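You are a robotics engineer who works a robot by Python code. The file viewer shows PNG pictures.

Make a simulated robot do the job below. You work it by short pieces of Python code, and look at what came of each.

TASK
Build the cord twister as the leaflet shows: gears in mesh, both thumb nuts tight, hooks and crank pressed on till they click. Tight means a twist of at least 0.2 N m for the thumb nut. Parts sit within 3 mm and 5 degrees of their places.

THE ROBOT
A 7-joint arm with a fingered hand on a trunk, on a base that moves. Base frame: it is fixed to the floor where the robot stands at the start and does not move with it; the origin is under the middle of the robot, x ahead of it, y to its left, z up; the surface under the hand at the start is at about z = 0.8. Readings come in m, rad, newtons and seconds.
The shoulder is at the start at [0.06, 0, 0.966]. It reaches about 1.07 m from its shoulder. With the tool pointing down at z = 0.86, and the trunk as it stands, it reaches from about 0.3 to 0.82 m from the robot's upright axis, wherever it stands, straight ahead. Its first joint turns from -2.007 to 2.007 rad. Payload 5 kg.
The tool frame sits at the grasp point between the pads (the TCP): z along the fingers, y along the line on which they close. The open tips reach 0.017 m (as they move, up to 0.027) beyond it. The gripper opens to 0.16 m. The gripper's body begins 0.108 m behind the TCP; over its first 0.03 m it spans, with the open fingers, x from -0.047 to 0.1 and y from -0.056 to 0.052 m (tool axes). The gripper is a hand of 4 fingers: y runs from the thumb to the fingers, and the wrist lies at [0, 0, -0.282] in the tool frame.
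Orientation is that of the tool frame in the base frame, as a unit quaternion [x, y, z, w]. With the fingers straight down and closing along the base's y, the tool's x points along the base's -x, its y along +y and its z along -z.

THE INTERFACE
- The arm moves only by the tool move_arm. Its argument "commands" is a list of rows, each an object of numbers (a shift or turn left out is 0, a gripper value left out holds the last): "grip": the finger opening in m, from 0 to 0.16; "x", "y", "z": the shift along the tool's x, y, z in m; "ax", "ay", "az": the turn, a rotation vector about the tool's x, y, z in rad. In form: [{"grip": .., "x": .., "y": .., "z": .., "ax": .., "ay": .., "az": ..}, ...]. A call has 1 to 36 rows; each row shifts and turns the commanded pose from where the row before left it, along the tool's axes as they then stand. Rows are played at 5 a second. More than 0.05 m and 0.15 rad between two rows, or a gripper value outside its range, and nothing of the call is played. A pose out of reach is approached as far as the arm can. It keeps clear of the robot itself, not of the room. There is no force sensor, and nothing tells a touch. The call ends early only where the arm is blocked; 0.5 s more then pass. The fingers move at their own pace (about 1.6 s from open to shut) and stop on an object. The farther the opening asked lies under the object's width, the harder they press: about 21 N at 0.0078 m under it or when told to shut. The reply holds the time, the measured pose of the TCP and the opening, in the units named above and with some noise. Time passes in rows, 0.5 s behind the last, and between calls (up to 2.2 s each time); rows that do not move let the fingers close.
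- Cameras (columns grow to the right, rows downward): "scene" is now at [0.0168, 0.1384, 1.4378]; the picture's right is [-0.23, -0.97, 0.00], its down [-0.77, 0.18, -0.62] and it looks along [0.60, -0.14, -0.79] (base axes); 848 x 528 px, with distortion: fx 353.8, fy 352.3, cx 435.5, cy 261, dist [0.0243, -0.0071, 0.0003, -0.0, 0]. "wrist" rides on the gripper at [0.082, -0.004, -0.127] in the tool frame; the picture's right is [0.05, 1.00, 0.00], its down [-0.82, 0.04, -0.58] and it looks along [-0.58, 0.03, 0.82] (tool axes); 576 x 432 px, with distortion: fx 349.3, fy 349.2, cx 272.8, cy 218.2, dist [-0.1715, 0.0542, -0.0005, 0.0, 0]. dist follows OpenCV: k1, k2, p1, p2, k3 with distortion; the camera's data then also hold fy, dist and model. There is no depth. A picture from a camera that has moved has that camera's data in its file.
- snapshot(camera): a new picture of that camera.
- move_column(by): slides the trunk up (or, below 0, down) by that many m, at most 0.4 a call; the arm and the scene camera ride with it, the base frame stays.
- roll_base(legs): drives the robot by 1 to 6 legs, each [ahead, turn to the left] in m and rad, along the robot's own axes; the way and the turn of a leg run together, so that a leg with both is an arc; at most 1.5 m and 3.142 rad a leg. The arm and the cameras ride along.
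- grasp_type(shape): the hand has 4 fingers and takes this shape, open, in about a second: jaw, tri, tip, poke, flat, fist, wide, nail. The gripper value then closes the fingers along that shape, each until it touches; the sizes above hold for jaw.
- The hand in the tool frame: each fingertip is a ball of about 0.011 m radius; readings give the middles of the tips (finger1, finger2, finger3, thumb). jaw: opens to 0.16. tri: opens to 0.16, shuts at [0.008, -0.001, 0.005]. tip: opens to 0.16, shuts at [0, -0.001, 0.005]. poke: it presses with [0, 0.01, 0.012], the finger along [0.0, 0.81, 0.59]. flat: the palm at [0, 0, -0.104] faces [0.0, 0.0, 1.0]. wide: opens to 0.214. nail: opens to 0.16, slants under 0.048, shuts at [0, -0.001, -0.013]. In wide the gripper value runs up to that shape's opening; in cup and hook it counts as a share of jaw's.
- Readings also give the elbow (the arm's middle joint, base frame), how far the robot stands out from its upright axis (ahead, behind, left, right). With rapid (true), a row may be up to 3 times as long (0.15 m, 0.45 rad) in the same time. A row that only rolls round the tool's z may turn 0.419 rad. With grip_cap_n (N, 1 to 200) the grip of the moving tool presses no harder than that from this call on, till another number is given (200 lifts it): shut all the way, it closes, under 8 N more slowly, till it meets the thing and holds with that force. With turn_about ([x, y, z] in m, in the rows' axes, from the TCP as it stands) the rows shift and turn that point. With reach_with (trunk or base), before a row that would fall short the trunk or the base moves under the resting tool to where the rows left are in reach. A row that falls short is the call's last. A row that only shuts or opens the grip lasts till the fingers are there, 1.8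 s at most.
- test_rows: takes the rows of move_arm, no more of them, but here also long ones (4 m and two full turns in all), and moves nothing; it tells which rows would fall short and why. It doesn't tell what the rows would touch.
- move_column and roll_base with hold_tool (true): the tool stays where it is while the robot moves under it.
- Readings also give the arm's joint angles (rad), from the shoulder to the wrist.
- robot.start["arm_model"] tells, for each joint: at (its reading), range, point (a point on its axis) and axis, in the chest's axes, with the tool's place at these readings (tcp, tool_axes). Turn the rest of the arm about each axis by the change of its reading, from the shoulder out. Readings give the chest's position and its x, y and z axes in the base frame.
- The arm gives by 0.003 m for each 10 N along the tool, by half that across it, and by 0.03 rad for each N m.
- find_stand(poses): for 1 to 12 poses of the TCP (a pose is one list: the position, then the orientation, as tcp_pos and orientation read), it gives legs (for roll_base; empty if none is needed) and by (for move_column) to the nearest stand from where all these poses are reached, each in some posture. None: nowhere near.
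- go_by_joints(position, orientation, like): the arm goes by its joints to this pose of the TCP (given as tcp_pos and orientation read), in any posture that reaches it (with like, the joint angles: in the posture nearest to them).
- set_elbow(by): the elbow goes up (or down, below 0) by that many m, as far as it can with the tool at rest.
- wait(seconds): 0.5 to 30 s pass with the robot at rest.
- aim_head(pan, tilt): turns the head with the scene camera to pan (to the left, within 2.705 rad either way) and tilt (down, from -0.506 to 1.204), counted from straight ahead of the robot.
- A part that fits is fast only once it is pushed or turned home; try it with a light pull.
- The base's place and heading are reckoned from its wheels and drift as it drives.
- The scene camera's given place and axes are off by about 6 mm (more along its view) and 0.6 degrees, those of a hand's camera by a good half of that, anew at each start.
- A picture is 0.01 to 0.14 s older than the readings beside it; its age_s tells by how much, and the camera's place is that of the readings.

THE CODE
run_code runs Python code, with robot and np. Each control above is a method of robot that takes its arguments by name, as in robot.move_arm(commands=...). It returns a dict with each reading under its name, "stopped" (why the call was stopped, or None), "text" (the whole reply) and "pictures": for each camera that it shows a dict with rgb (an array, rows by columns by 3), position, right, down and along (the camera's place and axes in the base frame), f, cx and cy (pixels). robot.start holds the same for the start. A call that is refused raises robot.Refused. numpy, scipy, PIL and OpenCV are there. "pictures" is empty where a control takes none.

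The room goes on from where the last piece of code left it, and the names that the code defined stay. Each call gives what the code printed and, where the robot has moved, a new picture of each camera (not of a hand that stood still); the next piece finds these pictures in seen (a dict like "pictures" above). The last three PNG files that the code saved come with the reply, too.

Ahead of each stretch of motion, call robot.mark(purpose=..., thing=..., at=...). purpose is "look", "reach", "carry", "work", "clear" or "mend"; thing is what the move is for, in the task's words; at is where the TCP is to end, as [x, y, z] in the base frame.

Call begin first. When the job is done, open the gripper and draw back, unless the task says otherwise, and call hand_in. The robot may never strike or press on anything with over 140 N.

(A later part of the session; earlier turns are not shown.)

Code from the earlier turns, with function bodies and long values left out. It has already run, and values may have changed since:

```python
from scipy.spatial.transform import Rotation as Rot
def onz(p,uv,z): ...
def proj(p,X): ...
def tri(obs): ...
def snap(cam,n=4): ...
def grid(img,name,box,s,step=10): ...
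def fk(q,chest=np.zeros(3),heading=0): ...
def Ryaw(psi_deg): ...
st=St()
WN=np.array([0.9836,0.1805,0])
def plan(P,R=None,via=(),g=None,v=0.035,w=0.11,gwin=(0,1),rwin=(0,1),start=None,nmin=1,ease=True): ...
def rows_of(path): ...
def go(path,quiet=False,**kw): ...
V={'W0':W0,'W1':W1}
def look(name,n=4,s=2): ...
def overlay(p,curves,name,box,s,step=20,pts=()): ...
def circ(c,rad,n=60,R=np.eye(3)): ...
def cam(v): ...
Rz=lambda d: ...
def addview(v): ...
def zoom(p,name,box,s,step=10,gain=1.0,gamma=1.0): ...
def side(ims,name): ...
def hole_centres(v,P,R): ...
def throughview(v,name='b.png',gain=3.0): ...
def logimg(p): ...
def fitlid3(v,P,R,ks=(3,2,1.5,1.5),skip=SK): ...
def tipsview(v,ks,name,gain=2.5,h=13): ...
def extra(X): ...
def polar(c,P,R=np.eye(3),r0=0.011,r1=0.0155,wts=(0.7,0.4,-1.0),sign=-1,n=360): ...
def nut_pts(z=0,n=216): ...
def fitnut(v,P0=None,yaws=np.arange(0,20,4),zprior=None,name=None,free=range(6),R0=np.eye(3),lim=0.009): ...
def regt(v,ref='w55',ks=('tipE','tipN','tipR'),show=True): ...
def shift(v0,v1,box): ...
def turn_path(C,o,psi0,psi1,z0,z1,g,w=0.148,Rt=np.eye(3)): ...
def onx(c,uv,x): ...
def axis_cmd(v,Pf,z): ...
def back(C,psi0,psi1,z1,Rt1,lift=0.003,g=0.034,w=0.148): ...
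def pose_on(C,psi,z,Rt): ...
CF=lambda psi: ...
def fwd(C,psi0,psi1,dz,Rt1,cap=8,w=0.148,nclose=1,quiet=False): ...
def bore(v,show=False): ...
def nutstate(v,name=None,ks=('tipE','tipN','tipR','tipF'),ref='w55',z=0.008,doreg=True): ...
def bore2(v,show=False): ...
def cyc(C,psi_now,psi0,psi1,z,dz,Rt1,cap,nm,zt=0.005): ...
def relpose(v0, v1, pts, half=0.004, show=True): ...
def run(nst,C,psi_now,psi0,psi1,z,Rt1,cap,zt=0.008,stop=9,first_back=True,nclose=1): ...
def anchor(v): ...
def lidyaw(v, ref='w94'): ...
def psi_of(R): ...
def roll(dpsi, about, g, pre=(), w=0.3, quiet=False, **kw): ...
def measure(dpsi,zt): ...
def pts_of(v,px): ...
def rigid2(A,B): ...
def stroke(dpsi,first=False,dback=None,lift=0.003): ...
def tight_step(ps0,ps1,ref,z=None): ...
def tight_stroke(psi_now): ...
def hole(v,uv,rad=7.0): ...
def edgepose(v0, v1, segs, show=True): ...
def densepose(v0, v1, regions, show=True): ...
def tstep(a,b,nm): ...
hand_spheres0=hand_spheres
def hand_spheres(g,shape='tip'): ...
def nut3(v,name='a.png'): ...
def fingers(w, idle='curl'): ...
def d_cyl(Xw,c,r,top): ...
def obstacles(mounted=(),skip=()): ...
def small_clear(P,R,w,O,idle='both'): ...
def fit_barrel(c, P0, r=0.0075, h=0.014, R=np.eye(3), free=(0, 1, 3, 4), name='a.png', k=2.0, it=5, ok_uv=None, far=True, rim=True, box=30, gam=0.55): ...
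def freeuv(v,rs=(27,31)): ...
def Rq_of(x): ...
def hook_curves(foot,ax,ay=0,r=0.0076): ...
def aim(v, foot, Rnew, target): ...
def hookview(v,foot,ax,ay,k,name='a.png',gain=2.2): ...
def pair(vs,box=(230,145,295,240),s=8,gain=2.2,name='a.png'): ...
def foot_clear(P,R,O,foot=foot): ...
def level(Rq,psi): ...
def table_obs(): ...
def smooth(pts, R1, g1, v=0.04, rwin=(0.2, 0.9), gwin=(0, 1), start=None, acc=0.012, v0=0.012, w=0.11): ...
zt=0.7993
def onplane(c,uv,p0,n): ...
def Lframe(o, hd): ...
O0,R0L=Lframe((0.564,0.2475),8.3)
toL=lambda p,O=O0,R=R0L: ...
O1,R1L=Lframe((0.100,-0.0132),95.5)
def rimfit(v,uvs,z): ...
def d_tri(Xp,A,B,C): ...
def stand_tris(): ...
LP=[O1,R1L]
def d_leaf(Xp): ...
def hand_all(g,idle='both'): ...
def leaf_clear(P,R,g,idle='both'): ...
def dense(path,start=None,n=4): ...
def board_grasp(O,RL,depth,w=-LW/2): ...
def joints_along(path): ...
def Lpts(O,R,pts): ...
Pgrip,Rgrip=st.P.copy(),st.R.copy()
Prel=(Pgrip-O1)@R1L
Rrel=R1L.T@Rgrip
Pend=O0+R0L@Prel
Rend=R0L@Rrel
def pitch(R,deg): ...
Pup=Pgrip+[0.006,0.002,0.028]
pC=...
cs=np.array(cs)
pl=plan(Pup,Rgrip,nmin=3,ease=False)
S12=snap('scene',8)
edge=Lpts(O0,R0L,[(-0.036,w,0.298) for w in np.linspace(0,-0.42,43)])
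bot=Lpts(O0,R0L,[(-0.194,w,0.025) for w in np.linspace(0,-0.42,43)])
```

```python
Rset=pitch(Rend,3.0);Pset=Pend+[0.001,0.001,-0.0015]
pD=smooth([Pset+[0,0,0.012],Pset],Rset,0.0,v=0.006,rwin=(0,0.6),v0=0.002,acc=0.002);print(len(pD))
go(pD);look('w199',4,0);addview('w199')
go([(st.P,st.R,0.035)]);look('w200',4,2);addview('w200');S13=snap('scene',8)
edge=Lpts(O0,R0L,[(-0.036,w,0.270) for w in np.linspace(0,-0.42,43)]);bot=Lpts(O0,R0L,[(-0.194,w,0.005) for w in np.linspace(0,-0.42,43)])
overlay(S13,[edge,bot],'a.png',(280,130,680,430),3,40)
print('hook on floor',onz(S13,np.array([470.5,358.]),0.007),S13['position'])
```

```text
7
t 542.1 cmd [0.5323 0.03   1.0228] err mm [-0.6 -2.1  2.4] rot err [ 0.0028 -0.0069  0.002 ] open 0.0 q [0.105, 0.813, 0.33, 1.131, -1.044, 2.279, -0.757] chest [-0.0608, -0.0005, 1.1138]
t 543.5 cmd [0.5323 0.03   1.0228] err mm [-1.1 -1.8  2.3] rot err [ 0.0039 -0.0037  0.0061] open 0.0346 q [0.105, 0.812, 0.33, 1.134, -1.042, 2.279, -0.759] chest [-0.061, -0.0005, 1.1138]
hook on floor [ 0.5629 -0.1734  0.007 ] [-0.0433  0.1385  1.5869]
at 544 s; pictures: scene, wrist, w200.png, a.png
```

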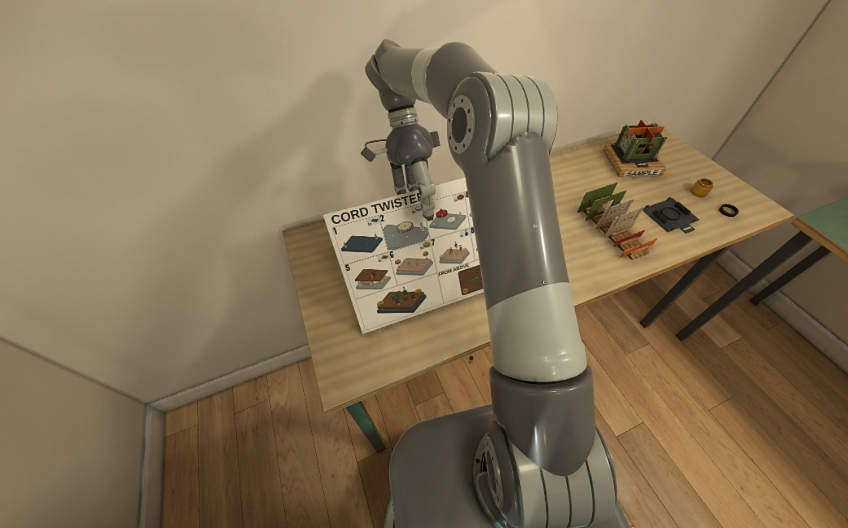

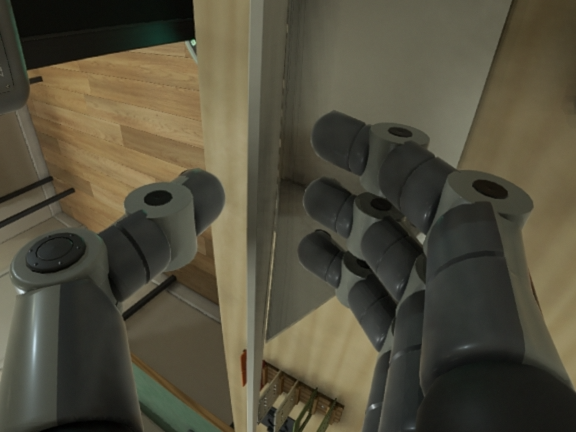

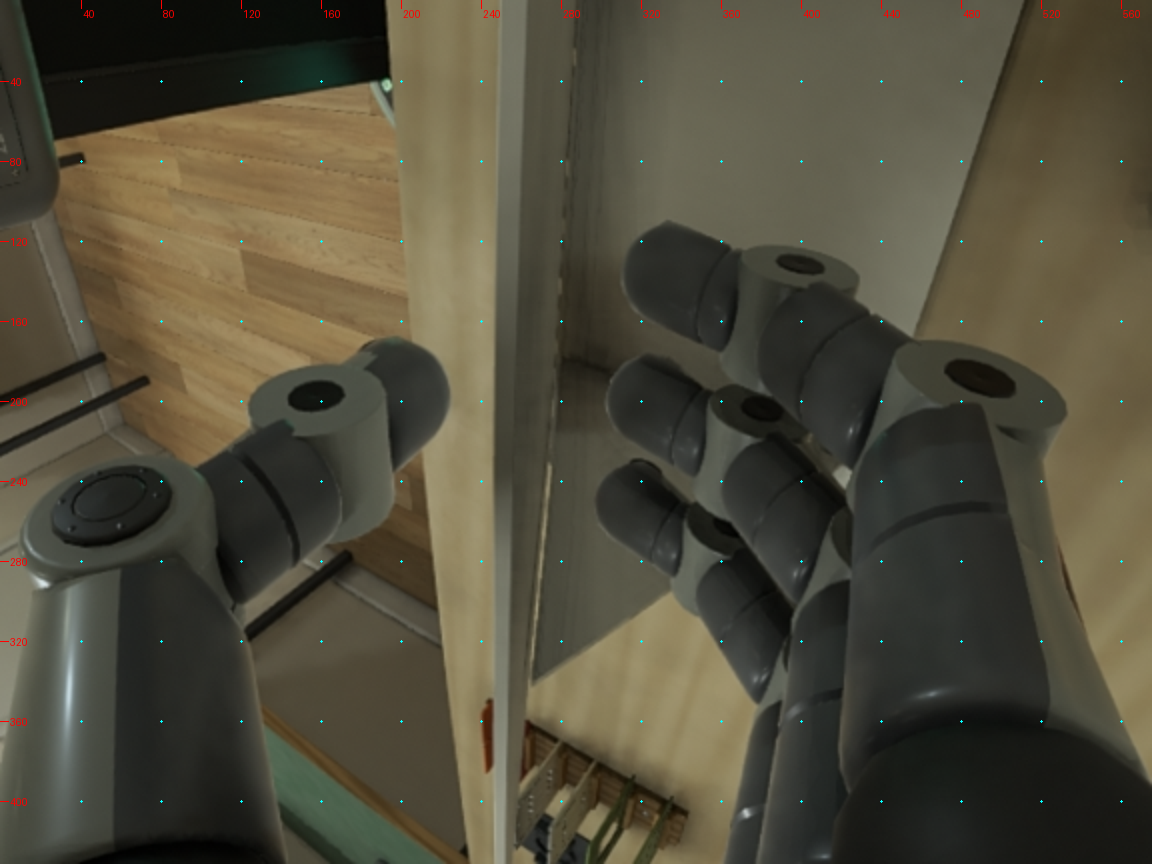

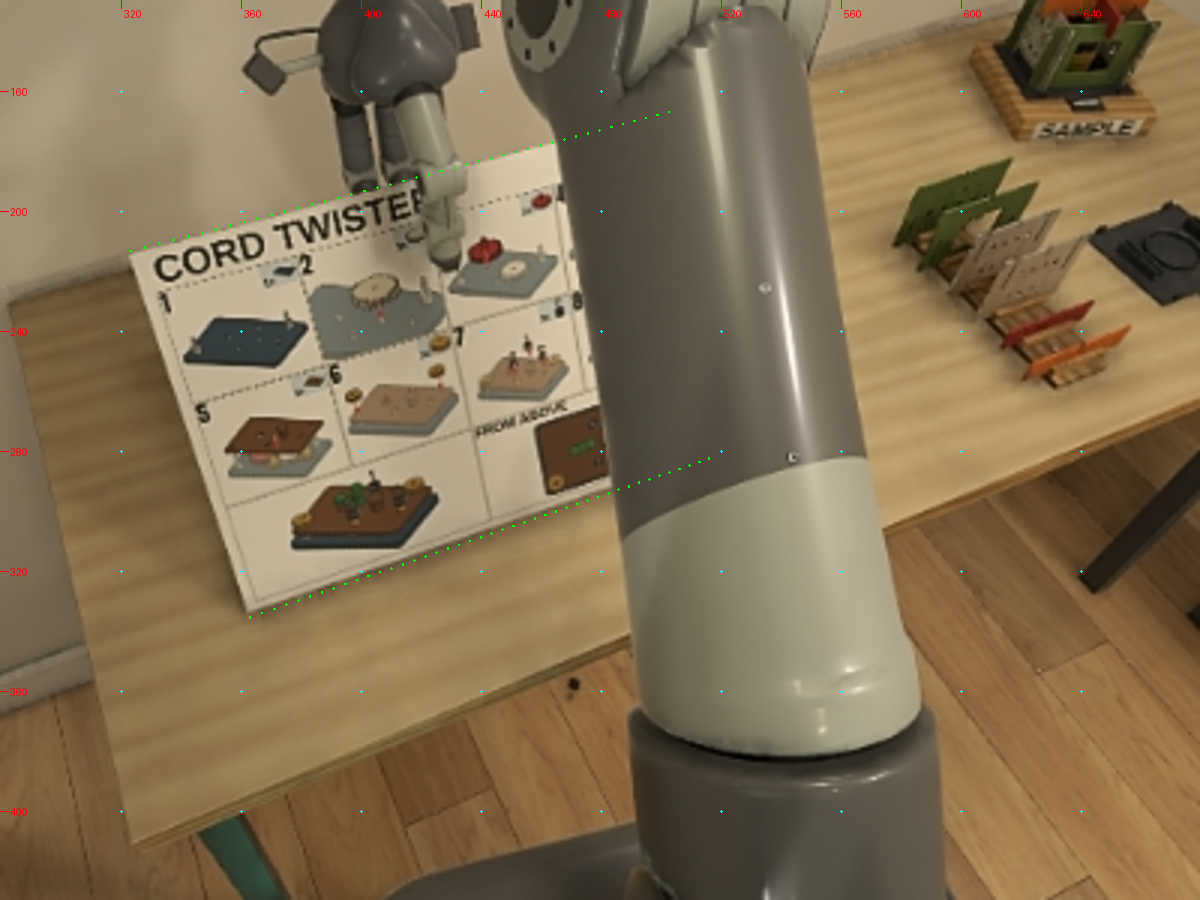

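```python
LP[:]=[O0,R0L]
def jaw_spheres(g):
    S=fingers(g,'curl');n=15+2+15+2;S=S[:n];F=S[:17]
    return np.vstack([S,F+[0.03,0,0,0],F-[0.03,0,0,0],hand_spheres0(g)[:6],[(-0.056,0,-0.15,0.02),(0.09,-0.004,-0.135,0.026),(0.075,-0.004,-0.165,0.012)]])
def jaw_clear(P,R,g):
    S=jaw_spheres(g);return (d_leaf(S[:,:3]@R.T+P)-S[:,3]).min()
print('chest corner',onz(S13,np.array([[392.,470.],[410,428],[490,405]]),1.17))
Pw=st.P+Rend@np.array([0,0,-0.095]);p1=plan(Pw,Rend,g=0.035,v=0.022,ease=False)
Pl=np.array([0.19,0.27,0.96]);Rl=Ryaw(-95)
p2=smooth([Pw+[0.0,0.01,0.05],(0.47,0.10,1.19),(0.29,0.22,1.10),Pl],Rl,0.035,start=p1[-1],v=0.04,rwin=(0.1,0.8),v0=0.015)
print([int(jaw_clear(*p)*1e3) for p in p1+p2]);print(np.round(joints_along(p1+p2)[::4],2));print(robot.test_rows(commands=rows_of(p1+p2))['text'][:500])
```

```text
chest corner [[0.0212 0.1686 1.17  ]
 [0.0556 0.1434 1.17  ]
 [0.0584 0.051  1.17  ]]
[14, 14, 14, 19, 32, 41, 58, 69, 76, 86, 98, 109, 119, 130, 142, 154, 166, 176, 183, 187, 189, 190, 190]
[[ 0.08  0.83  0.31  1.05 -1.1   2.38 -0.83  0.18]
 [-0.04  0.92  0.12  0.68 -1.49  2.95 -1.41  0.22]
 [-0.12  0.69  0.02  0.86 -1.38  2.94 -1.35  0.3 ]
 [-0.18  0.19  0.14  1.59 -0.63  2.01 -0.38  0.32]
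 [-0.33 -0.09  0.26  2.06 -0.36  1.45  0.21  0.33]
 [-0.44 -0.07  0.44  2.35 -0.23  1.    0.67  0.32]]
would fall short: row 6, 7 (row 6: joint 6 at its end (1 is at the shoulder); short by 0.009 m and 0.017 rad; another posture of the arm reaches the last pose; with reach_with the robot looks for a place from which the rows are in reach)
fingertips at the last pose, as now bent (base frame): [[0.219, 0.296, 0.955], [0.216, 0.266, 0.954], [0.214, 0.237, 0.955], [0.158, 0.271, 0.957]]
at 544 s; pictures: scene, wrist
```

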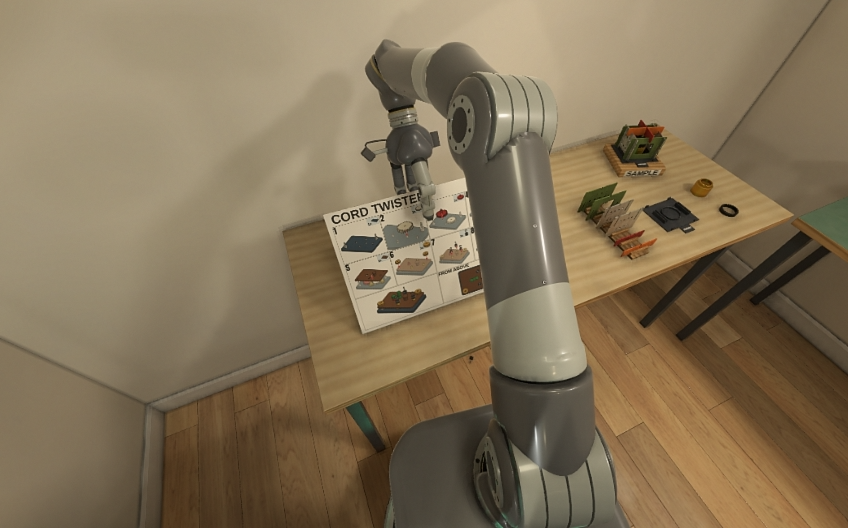

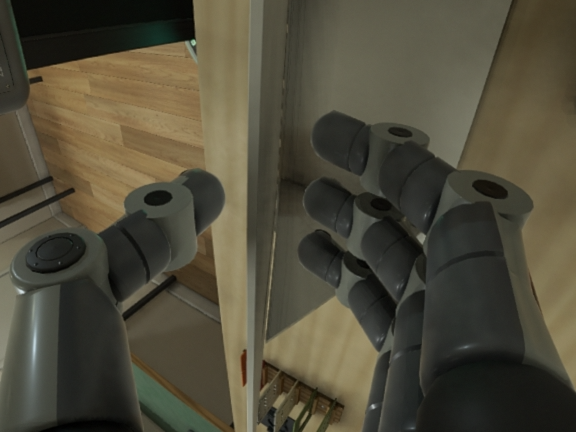

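```python
Pw=st.P+Rend@np.array([0,0,-0.085]);Rw_=pitch(Rend,-13)
print(Rend[:,2],Rw_[:,2])
if Rw_[2,2]>Rend[2,2]: Rw_=pitch(Rend,13)
p1=plan(Pw,Rw_,g=0.04,v=0.02,ease=False,rwin=(0.1,1))
p2=smooth([Pw+[-0.005,0.01,0.04],(0.47,0.10,1.165),(0.29,0.22,1.08),Pl],Rl,0.04,start=p1[-1],v=0.04,rwin=(0.0,0.6),v0=0.015)
cl=[jaw_clear(*p) for p in dense(p1+p2)];print(min(cl),[int(jaw_clear(*p)*1e3) for p in p1+p2]);print(np.round(joints_along(p1+p2)[::4],2));tx=robot.test_rows(commands=rows_of(p1+p2))['text'];print(tx[:300])
assert tx.startswith('every row') and min(cl)>0.012
robot.mark(purpose='mend',thing='crank',at=[float(x) for x in Pl])
go(p1+p2);look('w201',8,2);addview('w201');print(proj(cam('w201'),np.array([0.148,0.152,0.26])))
```

```text
[-0.5025 -0.0733 -0.8614] [-0.2976 -0.0457 -0.9536]
0.014725452189811406 [15, 15, 15, 15, 20, 32, 51, 57, 63, 72, 84, 99, 111, 125, 138, 150, 161, 172, 178, 184, 186, 188]
[[ 0.09  0.81  0.32  1.08 -1.07  2.32 -0.79  0.18]
 [ 0.13  0.68  0.38  1.09 -0.95  2.12 -0.66  0.25]
 [ 0.16  0.42  0.43  1.32 -0.82  2.03 -0.48  0.31]
 [ 0.14  0.02  0.51  1.85 -0.46  1.59 -0.05  0.32]
 [ 0.03 -0.15  0.65  2.17 -0.26  1.28  0.3   0.32]
 [-0.06 -0.05  0.85  2.39 -0.19  0.92  0.72  0.32]]
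every row is in reach
fingertips at the last pose, as now bent (base frame): [[0.219, 0.296, 0.955], [0.216, 0.266, 0.954], [0.214, 0.236, 0.955], [0.158, 0.271, 0.957]]
t 548.3 cmd [0.19 0.27 0.96] err mm [-2.6 -1.6 -0.7] rot err [-0.0015 -0.0014  0.0038] open 0.0388 q [-0.047, -0.035, 0.906, 2.416, -0.194, 0.873, 0.78] chest [-0.061, -0.0003, 1.1138]
[255.225   83.0576]
at 548 s; pictures: scene, wrist, w201.png
```

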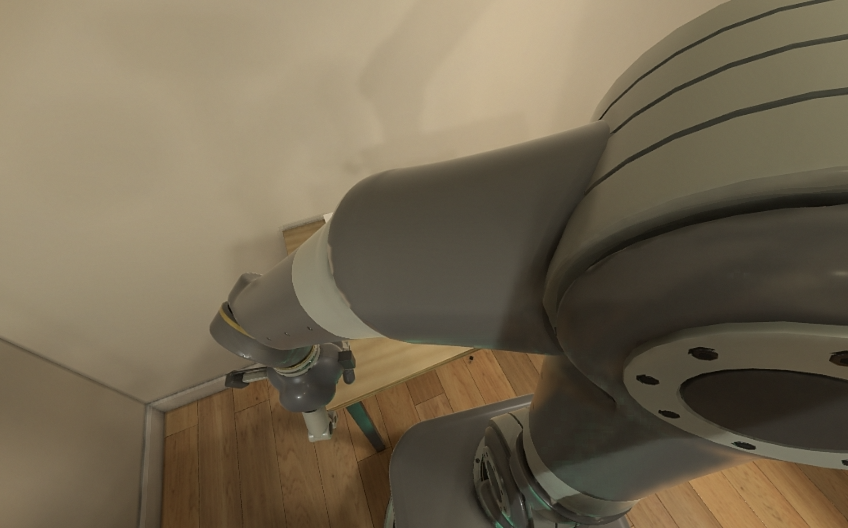

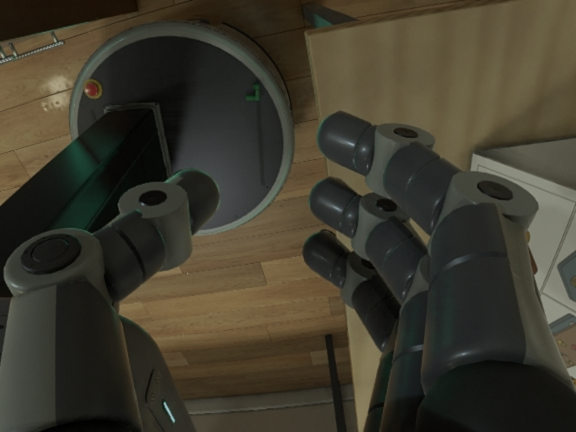

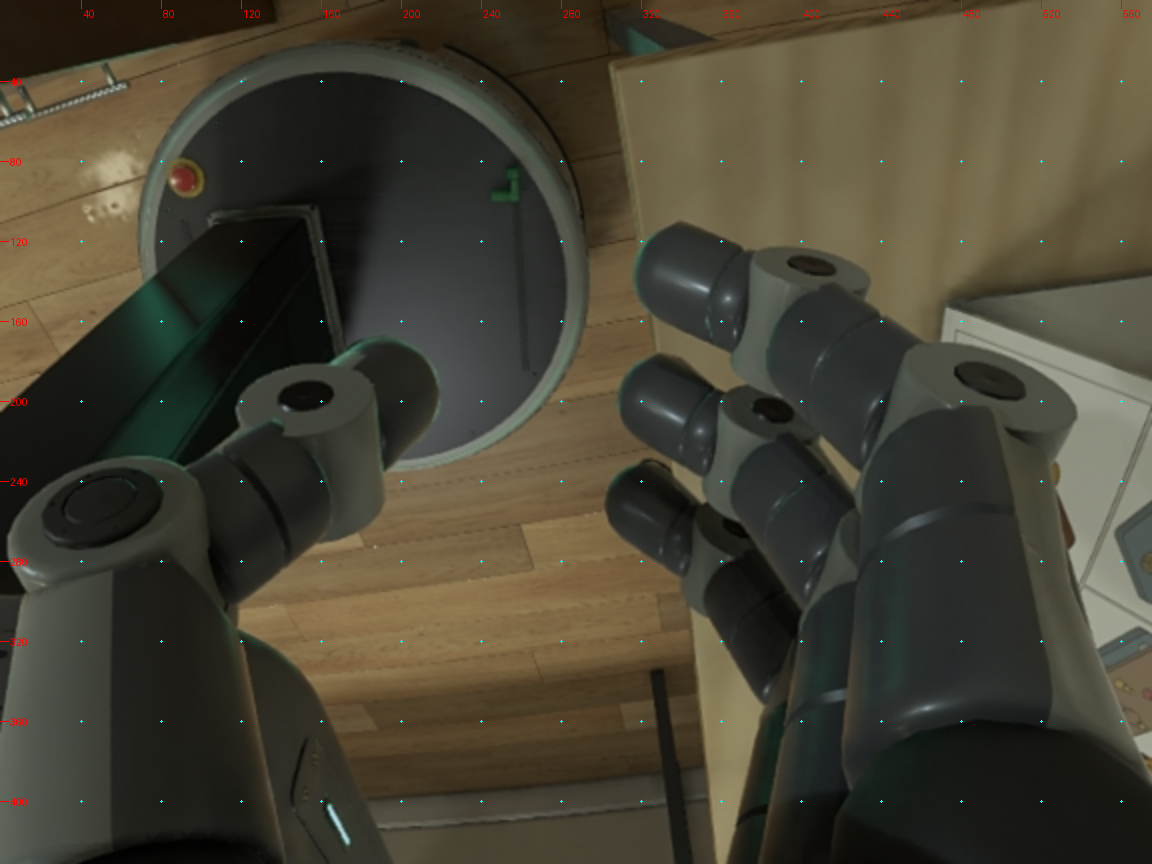

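```python
zoom(V['w201'],'a.png',(230,70,280,115),18,5,gamma=0.7)
ims=[grid((np.clip(V[v]['rgb']/255*2.5,0,1)**0.7*255).astype(np.uint8),None,b,14,5) for v,b in (('w191',(365,25,400,60)),('w192',(332,0,367,35)))];side(ims,'b.png')
print(tri([(cam('w191'),np.array([381.5,42.])),(cam('w201'),np.array([256.,87.]))]))
for z in (0.15,0.2,0.25,0.3): print(z,rimfit('w201',[(160,36),(200,40),(240,62),(270,100),(283,148),(270,190),(235,220),(205,228),(77,130),(90,78),(120,48)],z),rimfit('w191',[(376,46.5),(395,52),(420,54),(450,50.5),(480,40),(510,21),(530,0)],z))
c=cam('w201');print('cabinet foot',onz(c,np.array([[135.,10],[0,42]]),0.0),'table leg',onz(c,np.array([[305.,8],[333,430]]),0.0))
print('column foot',onz(c,np.array([[105.,108],[157,104],[170,175]]),0.24),'stop button',onz(c,np.array([92.,89]),0.26))
```

```text
(array([0.1501, 0.1476, 0.2796]), [array([-0.1,  0.1]), array([-0.1,  0. ])])
0.15 (array([-0.094, -0.045]), 0.303) (array([-0.108,  0.015]), 0.305)
0.2 (array([-0.079, -0.024]), 0.287) (array([-0.086,  0.011]), 0.287)
0.25 (array([-0.063, -0.003]), 0.271) (array([-0.064,  0.007]), 0.268)
0.3 (array([-0.048,  0.018]), 0.255) (array([-0.042,  0.003]), 0.25)
cabinet foot [[-0.1974  0.3206  0.    ]
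 [-0.6486  0.2759  0.    ]] table leg [[ 0.2835  0.298   0.    ]
 [ 0.5613 -2.3972  0.    ]]
column foot [[-0.2384  0.1093  0.24  ]
 [-0.0998  0.1092  0.24  ]
 [-0.1038 -0.0911  0.24  ]] stop button [-0.2488  0.1647  0.26  ]
at 548 s; pictures: a.png, b.png
```

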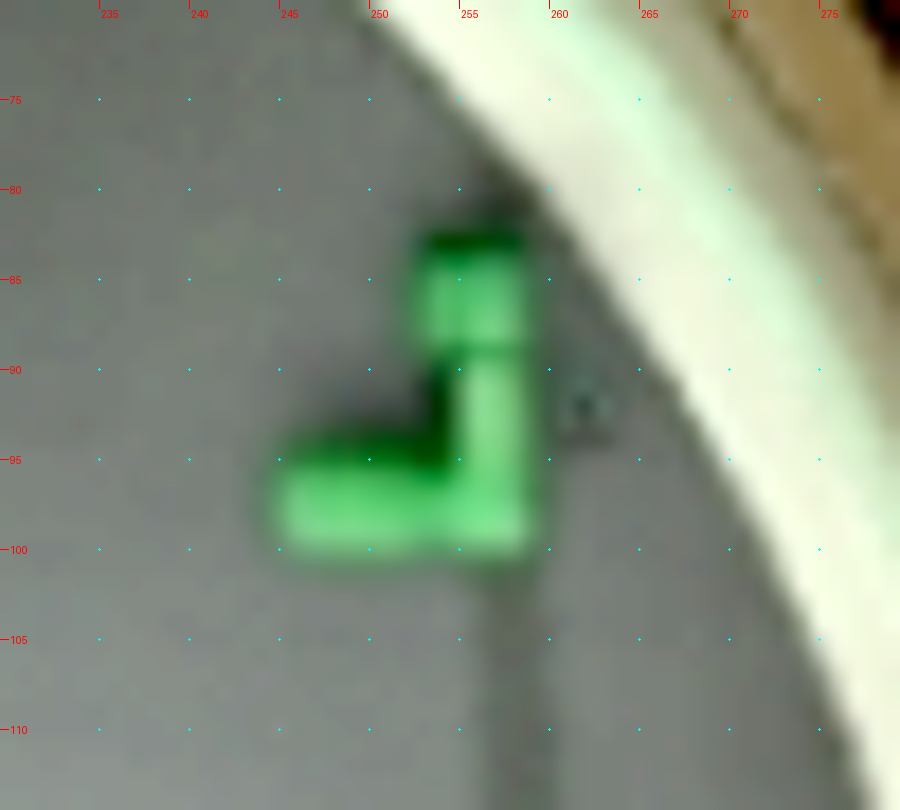

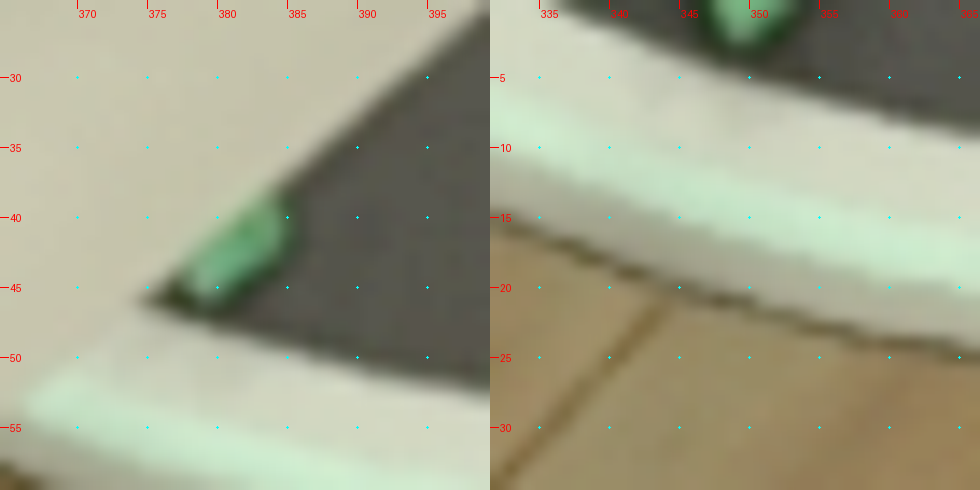

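```python
print('w191 brown edge on floor',onz(cam('w191'),np.array([[512.,33],[570,128]]),0.0))
print('w192',onz(cam('w192'),np.array([[494.,2],[570,128]]),0.0))
robot.mark(purpose='look',thing='room behind the base',at=[float(x) for x in st.P])
r=robot.aim_head(pan=2.5,tilt=0.85);st.r=r;S14=snap('scene',4);grid(S14['rgb'],'a.png',(0,0,848,528),1.6 if False else 2,40);print(S14['position'])
```

```text
w191 brown edge on floor [[-0.2055  0.4197  0.    ]
 [-0.2807  0.8181  0.    ]]
w192 [[-0.2055  0.4248  0.    ]
 [-0.2983  0.9451  0.    ]]
[-0.1858  0.2062  1.5915]
at 551 s; pictures: scene, wrist, a.png
```

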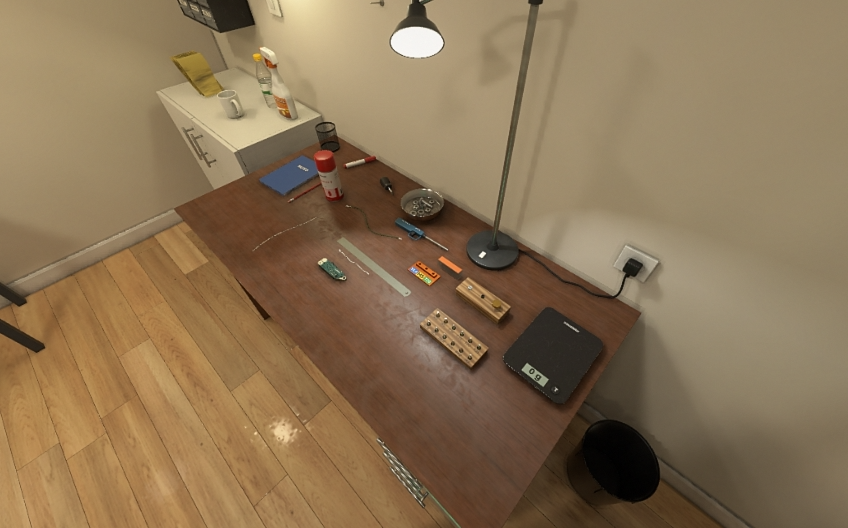

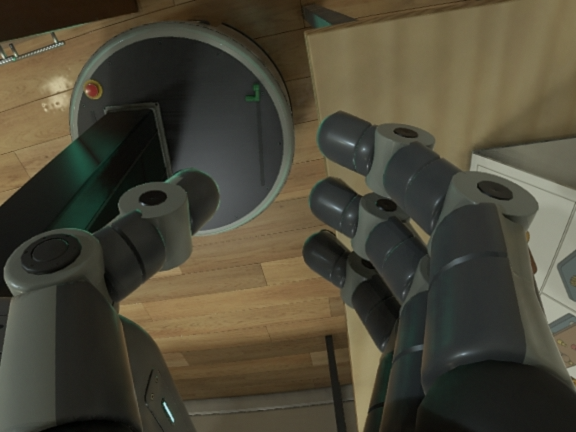

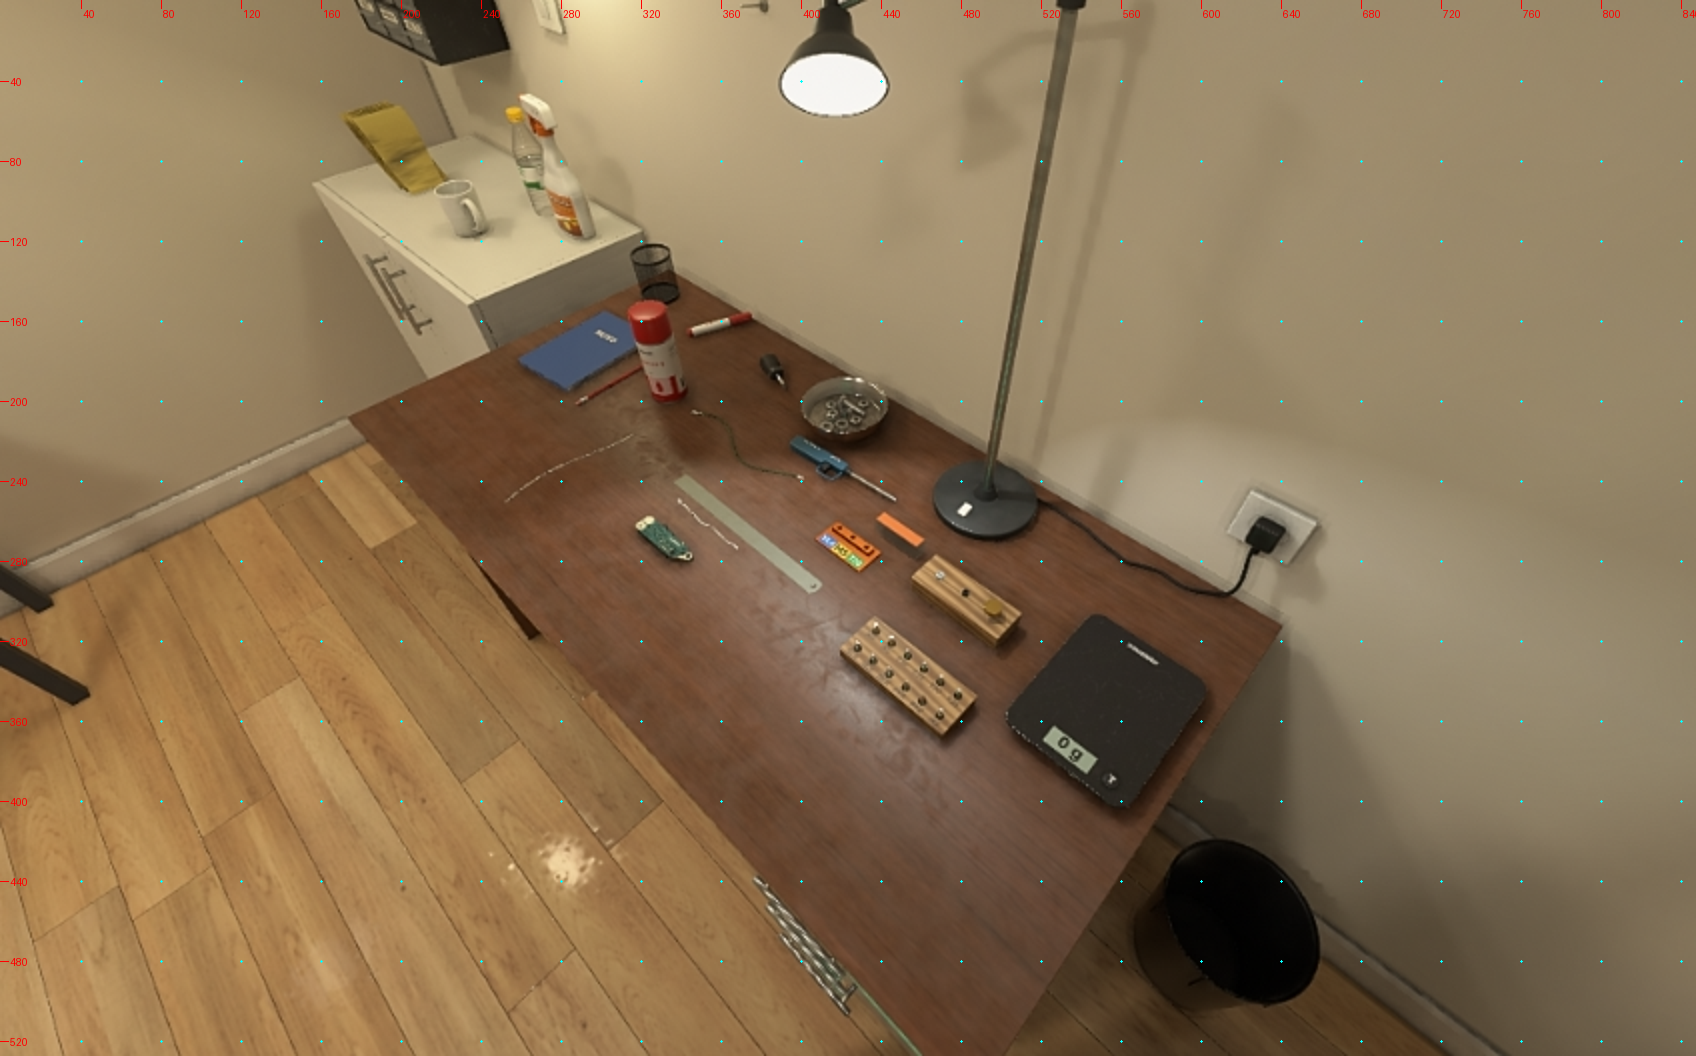

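```python
Xc,res=tri([(cam('w201'),np.array([136.5,10.5])),(cam('w191'),np.array([511.,33.]))]);print('corner',Xc,res)
for z in (0.72,0.76,0.8):
    print(z,'front edge',np.round(onz(S14,np.array([[174.,208],[300,348],[376,437],[460,527]]),z)[:,:2],3).tolist(),'side',np.round(onz(S14,np.array([[640.,313],[503,527]]),z)[:,:2],3).tolist(),'rack',np.round(onz(S14,np.array([[378.,441],[424,506]]),z)[:,:2],3).tolist(),'w201 edge',np.round(onz(cam('w201'),np.array([[136.,10.5],[0,42]]),z)[:,:2],3).tolist(),'w201 rack',np.round(onz(cam('w201'),np.array([[63.,43],[0,62]]),z)[:,:2],3).tolist())
print('legs',onz(S14,np.array([[267.,318],[40,350],[22,303]]),0.0),'rear wall',onz(S14,np.array([[20.,295],[170,225]]),0),'left wall',onz(S14,np.array([[600.,420],[700,505]]),0))
print('right side things (w200)',onz(cam('w200'),np.array([[50.,178],[72,190],[40,79],[173,278]]),0))
```

```text
corner [-0.1185  0.3256  0.1935] [array([ 2.2, -0.7]), array([ 2.3, -1.7])]
0.72 front edge [[-1.597, 0.045], [-0.768, 0.188], [-0.453, 0.238], [-0.213, 0.287]] side [[-0.285, 1.018], [-0.163, 0.354]] rack [[-0.443, 0.237], [-0.283, 0.25]] w201 edge [[0.064, 0.34], [-0.089, 0.326]] w201 rack [[-0.019, 0.318], [-0.098, 0.306]]
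0.76 front edge [[-1.533, 0.052], [-0.741, 0.189], [-0.441, 0.236], [-0.212, 0.283]] side [[-0.28, 0.981], [-0.164, 0.347]] rack [[-0.431, 0.236], [-0.279, 0.248]] w201 edge [[0.078, 0.341], [-0.057, 0.328]] w201 rack [[0.004, 0.321], [-0.066, 0.311]]
0.8 front edge [[-1.468, 0.06], [-0.714, 0.19], [-0.428, 0.235], [-0.211, 0.279]] side [[-0.276, 0.943], [-0.165, 0.341]] rack [[-0.419, 0.234], [-0.274, 0.246]] w201 edge [[0.093, 0.342], [-0.026, 0.331]] w201 rack [[0.028, 0.325], [-0.034, 0.316]]
legs [[-1.5158  0.1047 -0.    ]
 [-1.9932 -0.8243  0.    ]
 [-2.3905 -0.8947  0.    ]] rear wall [[-2.463  -0.9036  0.    ]
 [-2.5936 -0.1458  0.    ]] left wall [[-0.1603  1.0633  0.    ]
 [ 0.2401  1.1043  0.    ]]
right side things (w200) [[-2.2754 -1.8302  0.    ]
 [-1.876  -1.757   0.    ]
 [-2.0252 -0.8386  0.    ]
 [-0.6382 -1.8864  0.    ]]
at 551 s; pictures: none, as the robot has not moved
```

```python
c=cam('w201');q=dict(c);q['rgb']=(np.clip(c['rgb']/255*2.0,0,1)**0.7*255).astype(np.uint8)
overlay(q,[circ([-0.06,0,0.25],0.30,90),circ([-0.06,0,0.02],0.345,45)],'a.png',(0,0,340,250),4,20)
overlay(S14,[circ([-0.06,0,0.25],0.30,90),circ([-0.06,0,0.02],0.345,45),np.array([[-0.197,0.32,z] for z in np.linspace(0,0.75,20)])],'b.png',(300,330,700,528),3,20)
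```

```text
at 551 s; pictures: a.png, b.png
```

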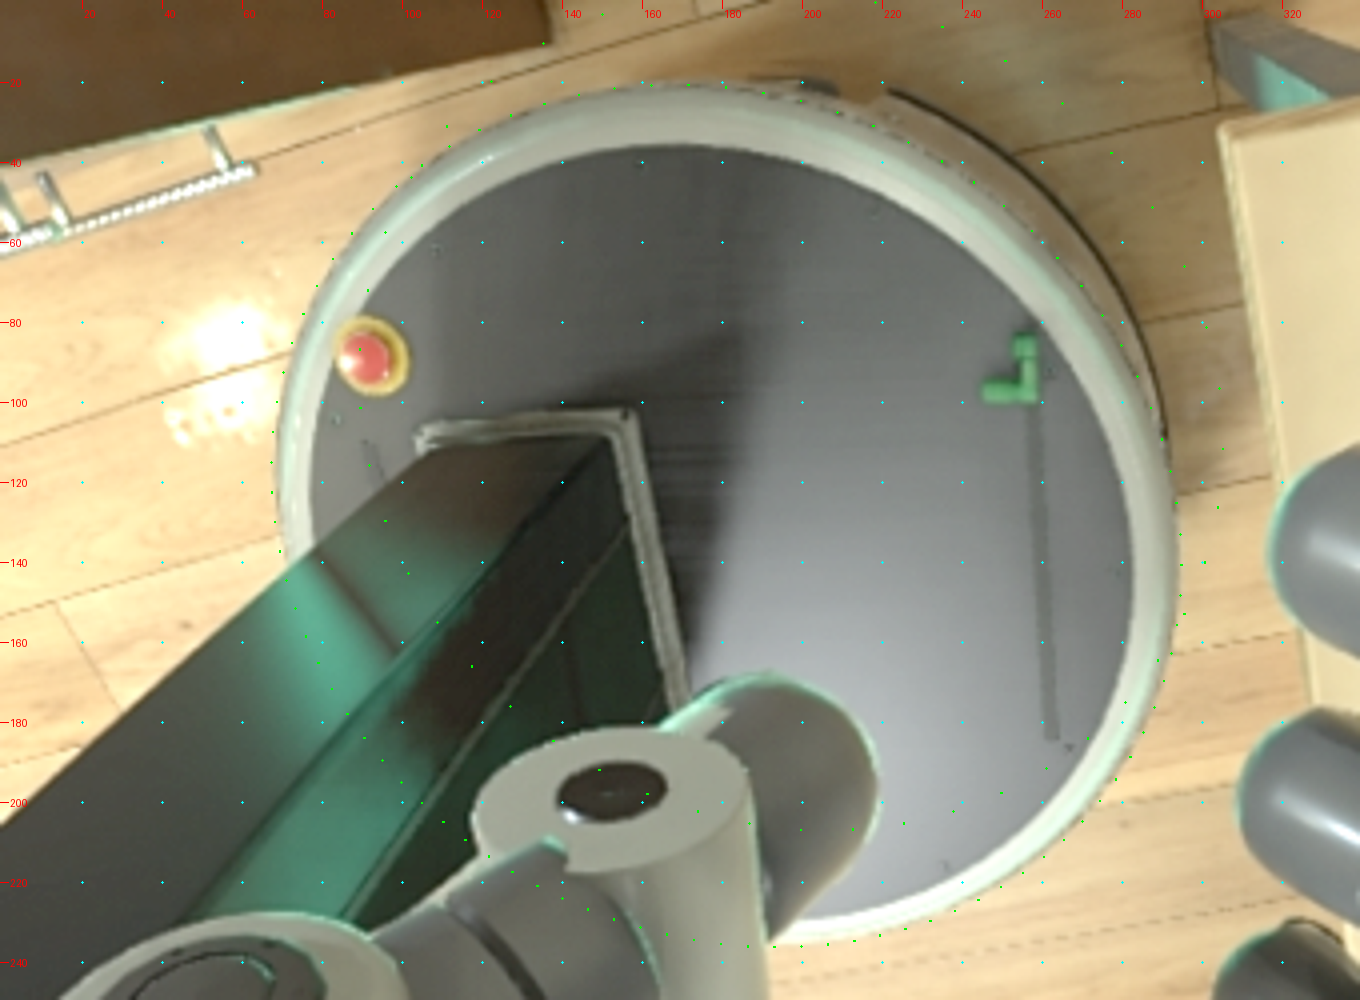

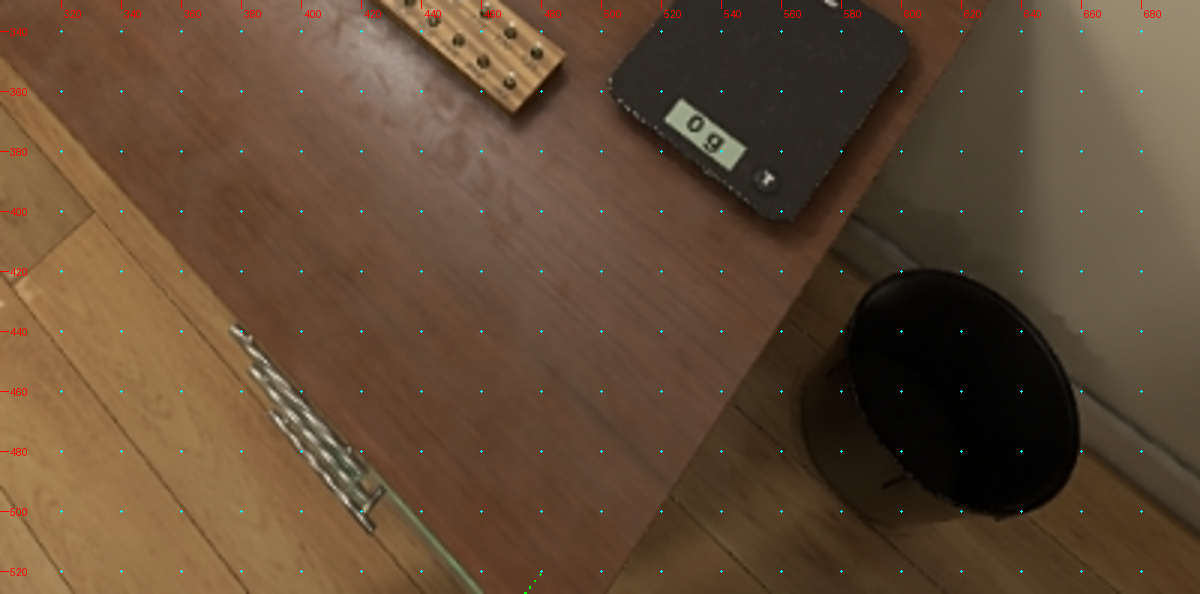

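```python
def test_to(poses,start=None):
    rows=rows_of([(np.array(P,float),R,st.g) for P,R in poses]);return robot.test_rows(commands=rows)['text']
for ps in (-90,-180):
  for z in (0.36,0.32,0.30,0.285,0.275):
    print(ps,z,test_to([((0.25,0.2,0.6),Ryaw(ps)),((0.135,0.125,0.42),Ryaw(ps)),((0.135,0.125,z),Ryaw(ps))])[:330].replace('\n',' | '))
```

```text
-90 0.36 every row is in reach | fingertips at the last pose, as now bent (base frame): [[0.165, 0.154, 0.355], [0.165, 0.124, 0.354], [0.165, 0.094, 0.355], [0.103, 0.123, 0.356]]
-90 0.32 every row is in reach | fingertips at the last pose, as now bent (base frame): [[0.165, 0.154, 0.315], [0.165, 0.124, 0.314], [0.165, 0.094, 0.315], [0.103, 0.124, 0.316]]
-90 0.3 would fall short: row 3 (row 3: the arm would meet the robot's body; short by 0.02 m and 0.0 rad; the last pose is in reach with the trunk moved by -0.05 m; with reach_with the robot looks for a place from which the rows are in reach) | fingertips at the last pose, as now bent (base frame): [[0.165, 0.154, 0.295], [0.165, 0.124, 0
-90 0.285 would fall short: row 3 (row 3: the arm would meet the robot's body; short by 0.033 m and 0.0 rad; the last pose is in reach with the trunk moved by -0.05 m; with reach_with the robot looks for a place from which the rows are in reach) | fingertips at the last pose, as now bent (base frame): [[0.165, 0.154, 0.28], [0.165, 0.124, 0
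-90 0.275 would fall short: row 3 (row 3: the arm would meet the robot's body; short by 0.046 m and 0.0 rad; no clear posture reaches the last pose from here; it does with the base -0.2 m ahead and 0.0 to the left; with reach_with the robot looks for a place from which the rows are in reach) | fingertips at the last pose, as now bent (base 
-180 0.36 every row is in reach | fingertips at the last pose, as now bent (base frame): [[0.165, 0.094, 0.355], [0.135, 0.094, 0.353], [0.105, 0.093, 0.354], [0.135, 0.156, 0.357]]
-180 0.32 every row is in reach | fingertips at the last pose, as now bent (base frame): [[0.165, 0.094, 0.315], [0.135, 0.094, 0.313], [0.105, 0.094, 0.314], [0.135, 0.156, 0.317]]
-180 0.3 would fall short: row 3 (row 3: the arm would meet the robot's body; short by 0.02 m and 0.0 rad; the last pose is in reach with the trunk moved by -0.05 m; with reach_with the robot looks for a place from which the rows are in reach) | fingertips at the last pose, as now bent (base frame): [[0.165, 0.094, 0.295], [0.135, 0.094, 0
-180 0.285 would fall short: row 3 (row 3: the arm would meet the robot's body; short by 0.031 m and 0.0 rad; the last pose is in reach with the trunk moved by -0.05 m; with reach_with the robot looks for a place from which the rows are in reach) | fingertips at the last pose, as now bent (base frame): [[0.165, 0.094, 0.28], [0.135, 0.094, 0
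-180 0.275 would fall short: row 3 (row 3: the arm would meet the robot's body; short by 0.047 m and 0.0 rad; no clear posture reaches the last pose from here; it does with the base -0.2 m ahead and 0.0 to the left; with reach_with the robot looks for a place from which the rows are in reach) | fingertips at the last pose, as now bent (base
at 551 s; pictures: scene, wrist
```

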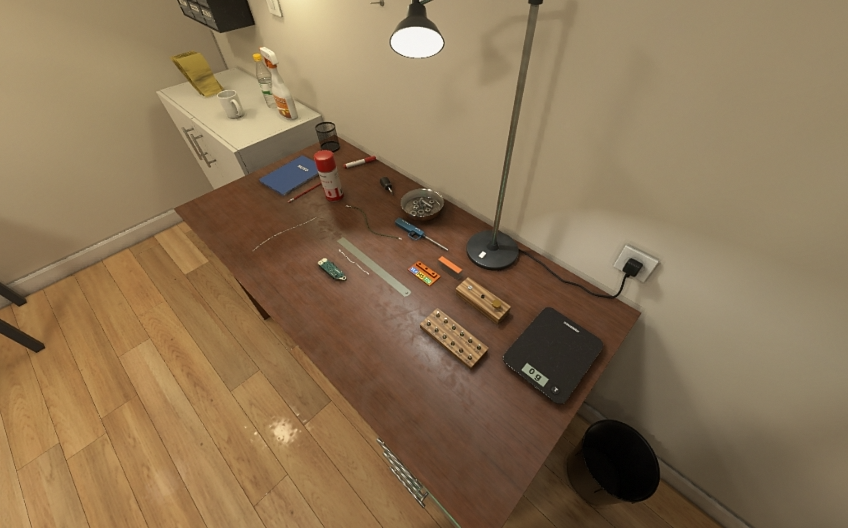

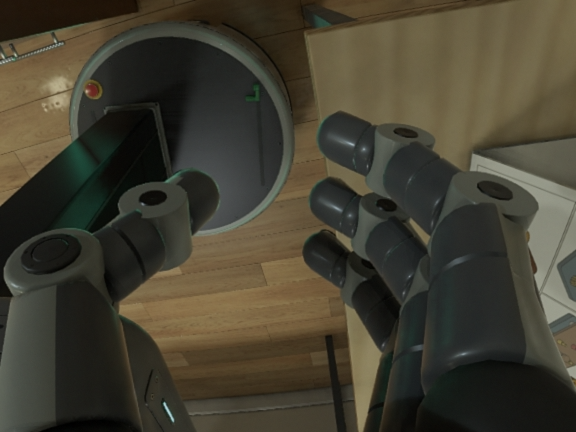

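```python
AM=robot.start['arm_model']; print({k:np.round(v,3).tolist() for k,v in AM.items() if k in('at','point','axis','tcp')})
cT=cam('w201');print('table edge',onz(cT,np.array([[305.,32],[330,190],[346,310],[358,430]]),zt))
c=cam('w193');print('edge right',onz(c,np.array([[260.,38],[120,39],[2,43]]),zt),'kit rack',onz(c,np.array([[110.,73],[134,176]]),zt))
zoom(V['w193'],'a.png',(0,0,300,120),4,20,gamma=0.7)
```

```text
{'at': [0.145, 0.342, 0.131, 1.216, -0.671, 1.933, -2.22], 'point': [[0.06, 0.0, -0.1], [0.06, 0.0, 0.0], [0.098, -0.006, 0.109], [0.225, -0.019, 0.352], [0.35, -0.024, 0.393], [0.618, -0.03, 0.397], [0.618, -0.03, 0.327]], 'axis': [[0.0, 0.0, -1.0], [0.145, 0.99, 0.0], [0.331, -0.048, 0.942], [0.022, 0.999, 0.044], [1.0, -0.022, 0.016], [0.524, 0.69, -0.5], [0.0, 0.0, -1.0]], 'tcp': [0.618, -0.03, 0.115]}
table edge [[ 0.2182  0.3198  0.7993]
 [ 0.2438  0.18    0.7993]
 [ 0.2758  0.0042  0.7993]
 [ 0.3423 -0.3783  0.7993]]
edge right [[ 0.3094 -0.2057  0.7993]
 [ 0.361  -0.4901  0.7993]
 [ 0.4448 -0.9632  0.7993]] kit rack [[ 0.4292 -0.5277  0.7993]
 [ 0.6412 -0.4845  0.7993]]
at 551 s; pictures: a.png
```

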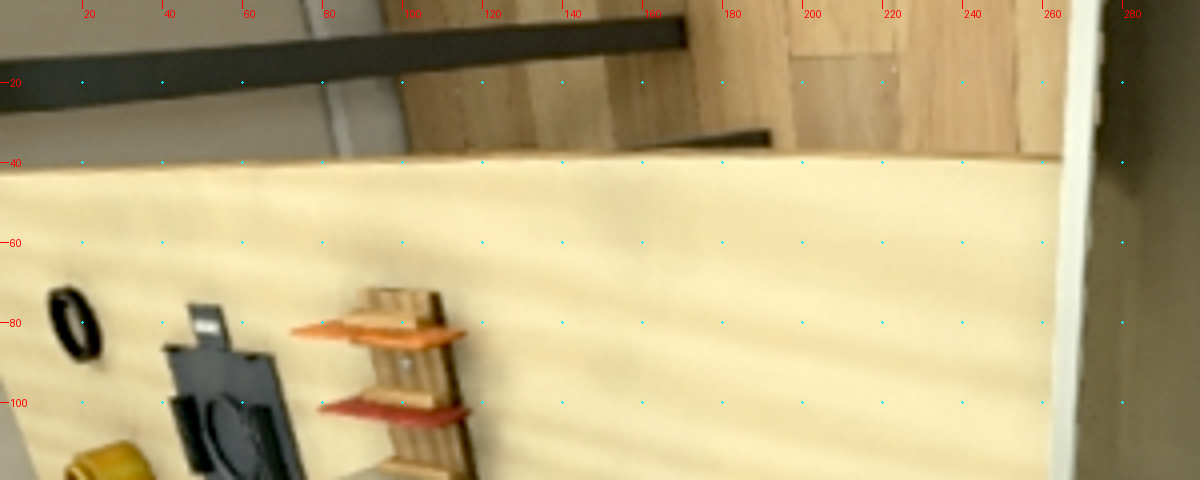

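```python
WB=np.array([-WN[1],WN[0],0]);WN3=np.array([WN[0],WN[1],0])
BOX={'table':((0.272,0.845),(-1.15,0.277),(0.72,0.7993)),'legFL':((0.28,0.36),(0.19,0.277),(0,0.75)),'legBL':((0.76,0.845),(0.19,0.277),(0,0.75)),'legFR':((0.28,0.36),(-1.15,-1.04),(0,0.75)),
     'desk':((-1.6,-0.095),(0.275,1.05),(0,0.80)),'kit':((0.31,0.82),(-1.1,-0.57),(0.79,0.93)),'wall':((0.843,2),(-3,3),(0,3)),'floor':((-3,3),(-3,3),(-1,0.0)),'twister':((0.655,0.785),(-0.045,0.125),(0.79,0.88))}
def d_room(Xp,skip=()):
    Y=np.c_[Xp@WN3,Xp@WB,Xp[:,2]];D={}
    for k,b in BOX.items():
        if k in skip: continue
        b=np.array(b);D[k]=np.linalg.norm(np.maximum(np.maximum(b[:,0]-Y,Y-b[:,1]),0),axis=1)
    if 'leaf' not in skip: D['leaf']=d_leaf(Xp)
    return D
def base_now():
    r=st.r;return np.array(r['chest position']),float(np.arctan2(r['chest axes'][0][1],r['chest axes'][0][0]))
def ik2(P,R,q,ch,hd,it=40):
    q=np.array(q,float)
    for i in range(it):
        p,r_,pts,ax=fk(q,ch,hd);e=np.r_[P-p,Rot.from_matrix(R@r_.T).as_rotvec()]
        if np.linalg.norm(e)<1e-5: break
        J=np.r_[np.cross(ax,p-pts).T,ax.T];q+=J.T@np.linalg.solve(J@J.T+1e-3*np.eye(6),e)
    return q
def arm_spheres(q,ch,hd):
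    p,r_,pts,ax=fk(q,ch,hd);S=[(*x,0.07) for x in np.linspace(pts[1],pts[3],7)]+[(*pts[3],0.095)]+[(*x,0.06) for x in np.linspace(pts[3],pts[5],8)]+[(*pts[5],0.07)]
    return np.array(S),pts[3]
def room_check(path,shape='tip',q=None,base=None,skip=(),hskip=(),n=3,start=None,show=True):
    ch,hd=base if base else base_now();q=np.array(st.r['joint angles']) if q is None else q;best={};qs=[]
    for i,(P,R,g) in enumerate(dense(path,start,n)):
        q=ik2(P,R,q,ch,hd);qs.append(q);A,el=arm_spheres(q,ch,hd);H=jaw_spheres(max(g,0.0)) if shape=='jaw' else hand_all(g);H=np.c_[H[:,:3]@R.T+P,H[:,3]]
        for nm,S,sk in (('arm',A,skip),('hand',H,tuple(skip)+tuple(hskip))):
            for k,d in d_room(S[:,:3],sk).items():
                m=(d-S[:,3]).min()
                if m<best.get((nm,k),(9,))[0]: best[(nm,k)]=(m,i//n)
    qs=np.array(qs)
    if show: print({f'{a}-{b}':(int(v[0]*1e3),v[1]) for (a,b),v in sorted(best.items(),key=lambda t:t[1][0]) if v[0]<0.15},'\n q end',np.round(q,2),'min',np.round(qs.min(0),2),'max',np.round(qs.max(0),2),'elbow',np.round(el,2))
    return min(v[0] for v in best.values()),q
C0=np.array([-0.06,0,0]);ch,hd=base_now();print(ch,hd)
for a in range(0,-100,-15):
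    Rr=Rz(a);P=C0+Rr@(st.P-C0);H=jaw_spheres(0.04);Xp=H[:,:3]@(Rr@st.R).T+P
    print(a,{k:int((d-H[:,3]).min()*1e3) for k,d in d_room(Xp).items() if (d-H[:,3]).min()<0.15})
Rr=Rz(-90);Pt=C0+Rr@(st.P-C0)-[0,0,0.15];Rt=Rr@st.R;bs=(ch-[0,0,0.15],hd-np.pi/2)
crk=C0+Rr@(np.array([0.128,0.122,0.0])-C0);hov=crk+[0,0,0.345];print(Pt,hov)
pA=smooth([(0.14,-0.30,0.68),(0.085,-0.235,0.47),hov],Ryaw(-90),0.04,start=(Pt,Rt,0.04),v=0.035,rwin=(0.0,0.8))
room_check(pA,'jaw',base=bs,start=(Pt,Rt,0.04))
```

```text
[-0.0611 -0.0004  1.1138] -0.0006999998856667002
0 {'table': 141}
-15 {'table': 141, 'leaf': 127}
-30 {'table': 141, 'leaf': 104}
-45 {'table': 141, 'leaf': 104}
-60 {'table': 141, 'leaf': 128}
-75 {'table': 141}
-90 {}
[ 0.21 -0.25  0.81] [ 0.062 -0.188  0.345]
{'arm-table': (15, 25), 'arm-leaf': (60, 25), 'hand-table': (72, 6)} 
 q end [-1.37  1.57 -0.29  2.33 -0.16 -0.93  0.33] min [-1.37 -0.02 -0.45  2.33 -1.27 -0.93  0.33] max [-0.01  1.57  0.91  2.57 -0.16  0.87  0.99] elbow [ 0.32 -0.15  0.93]
at 551 s; pictures: none, as the robot has not moved
```

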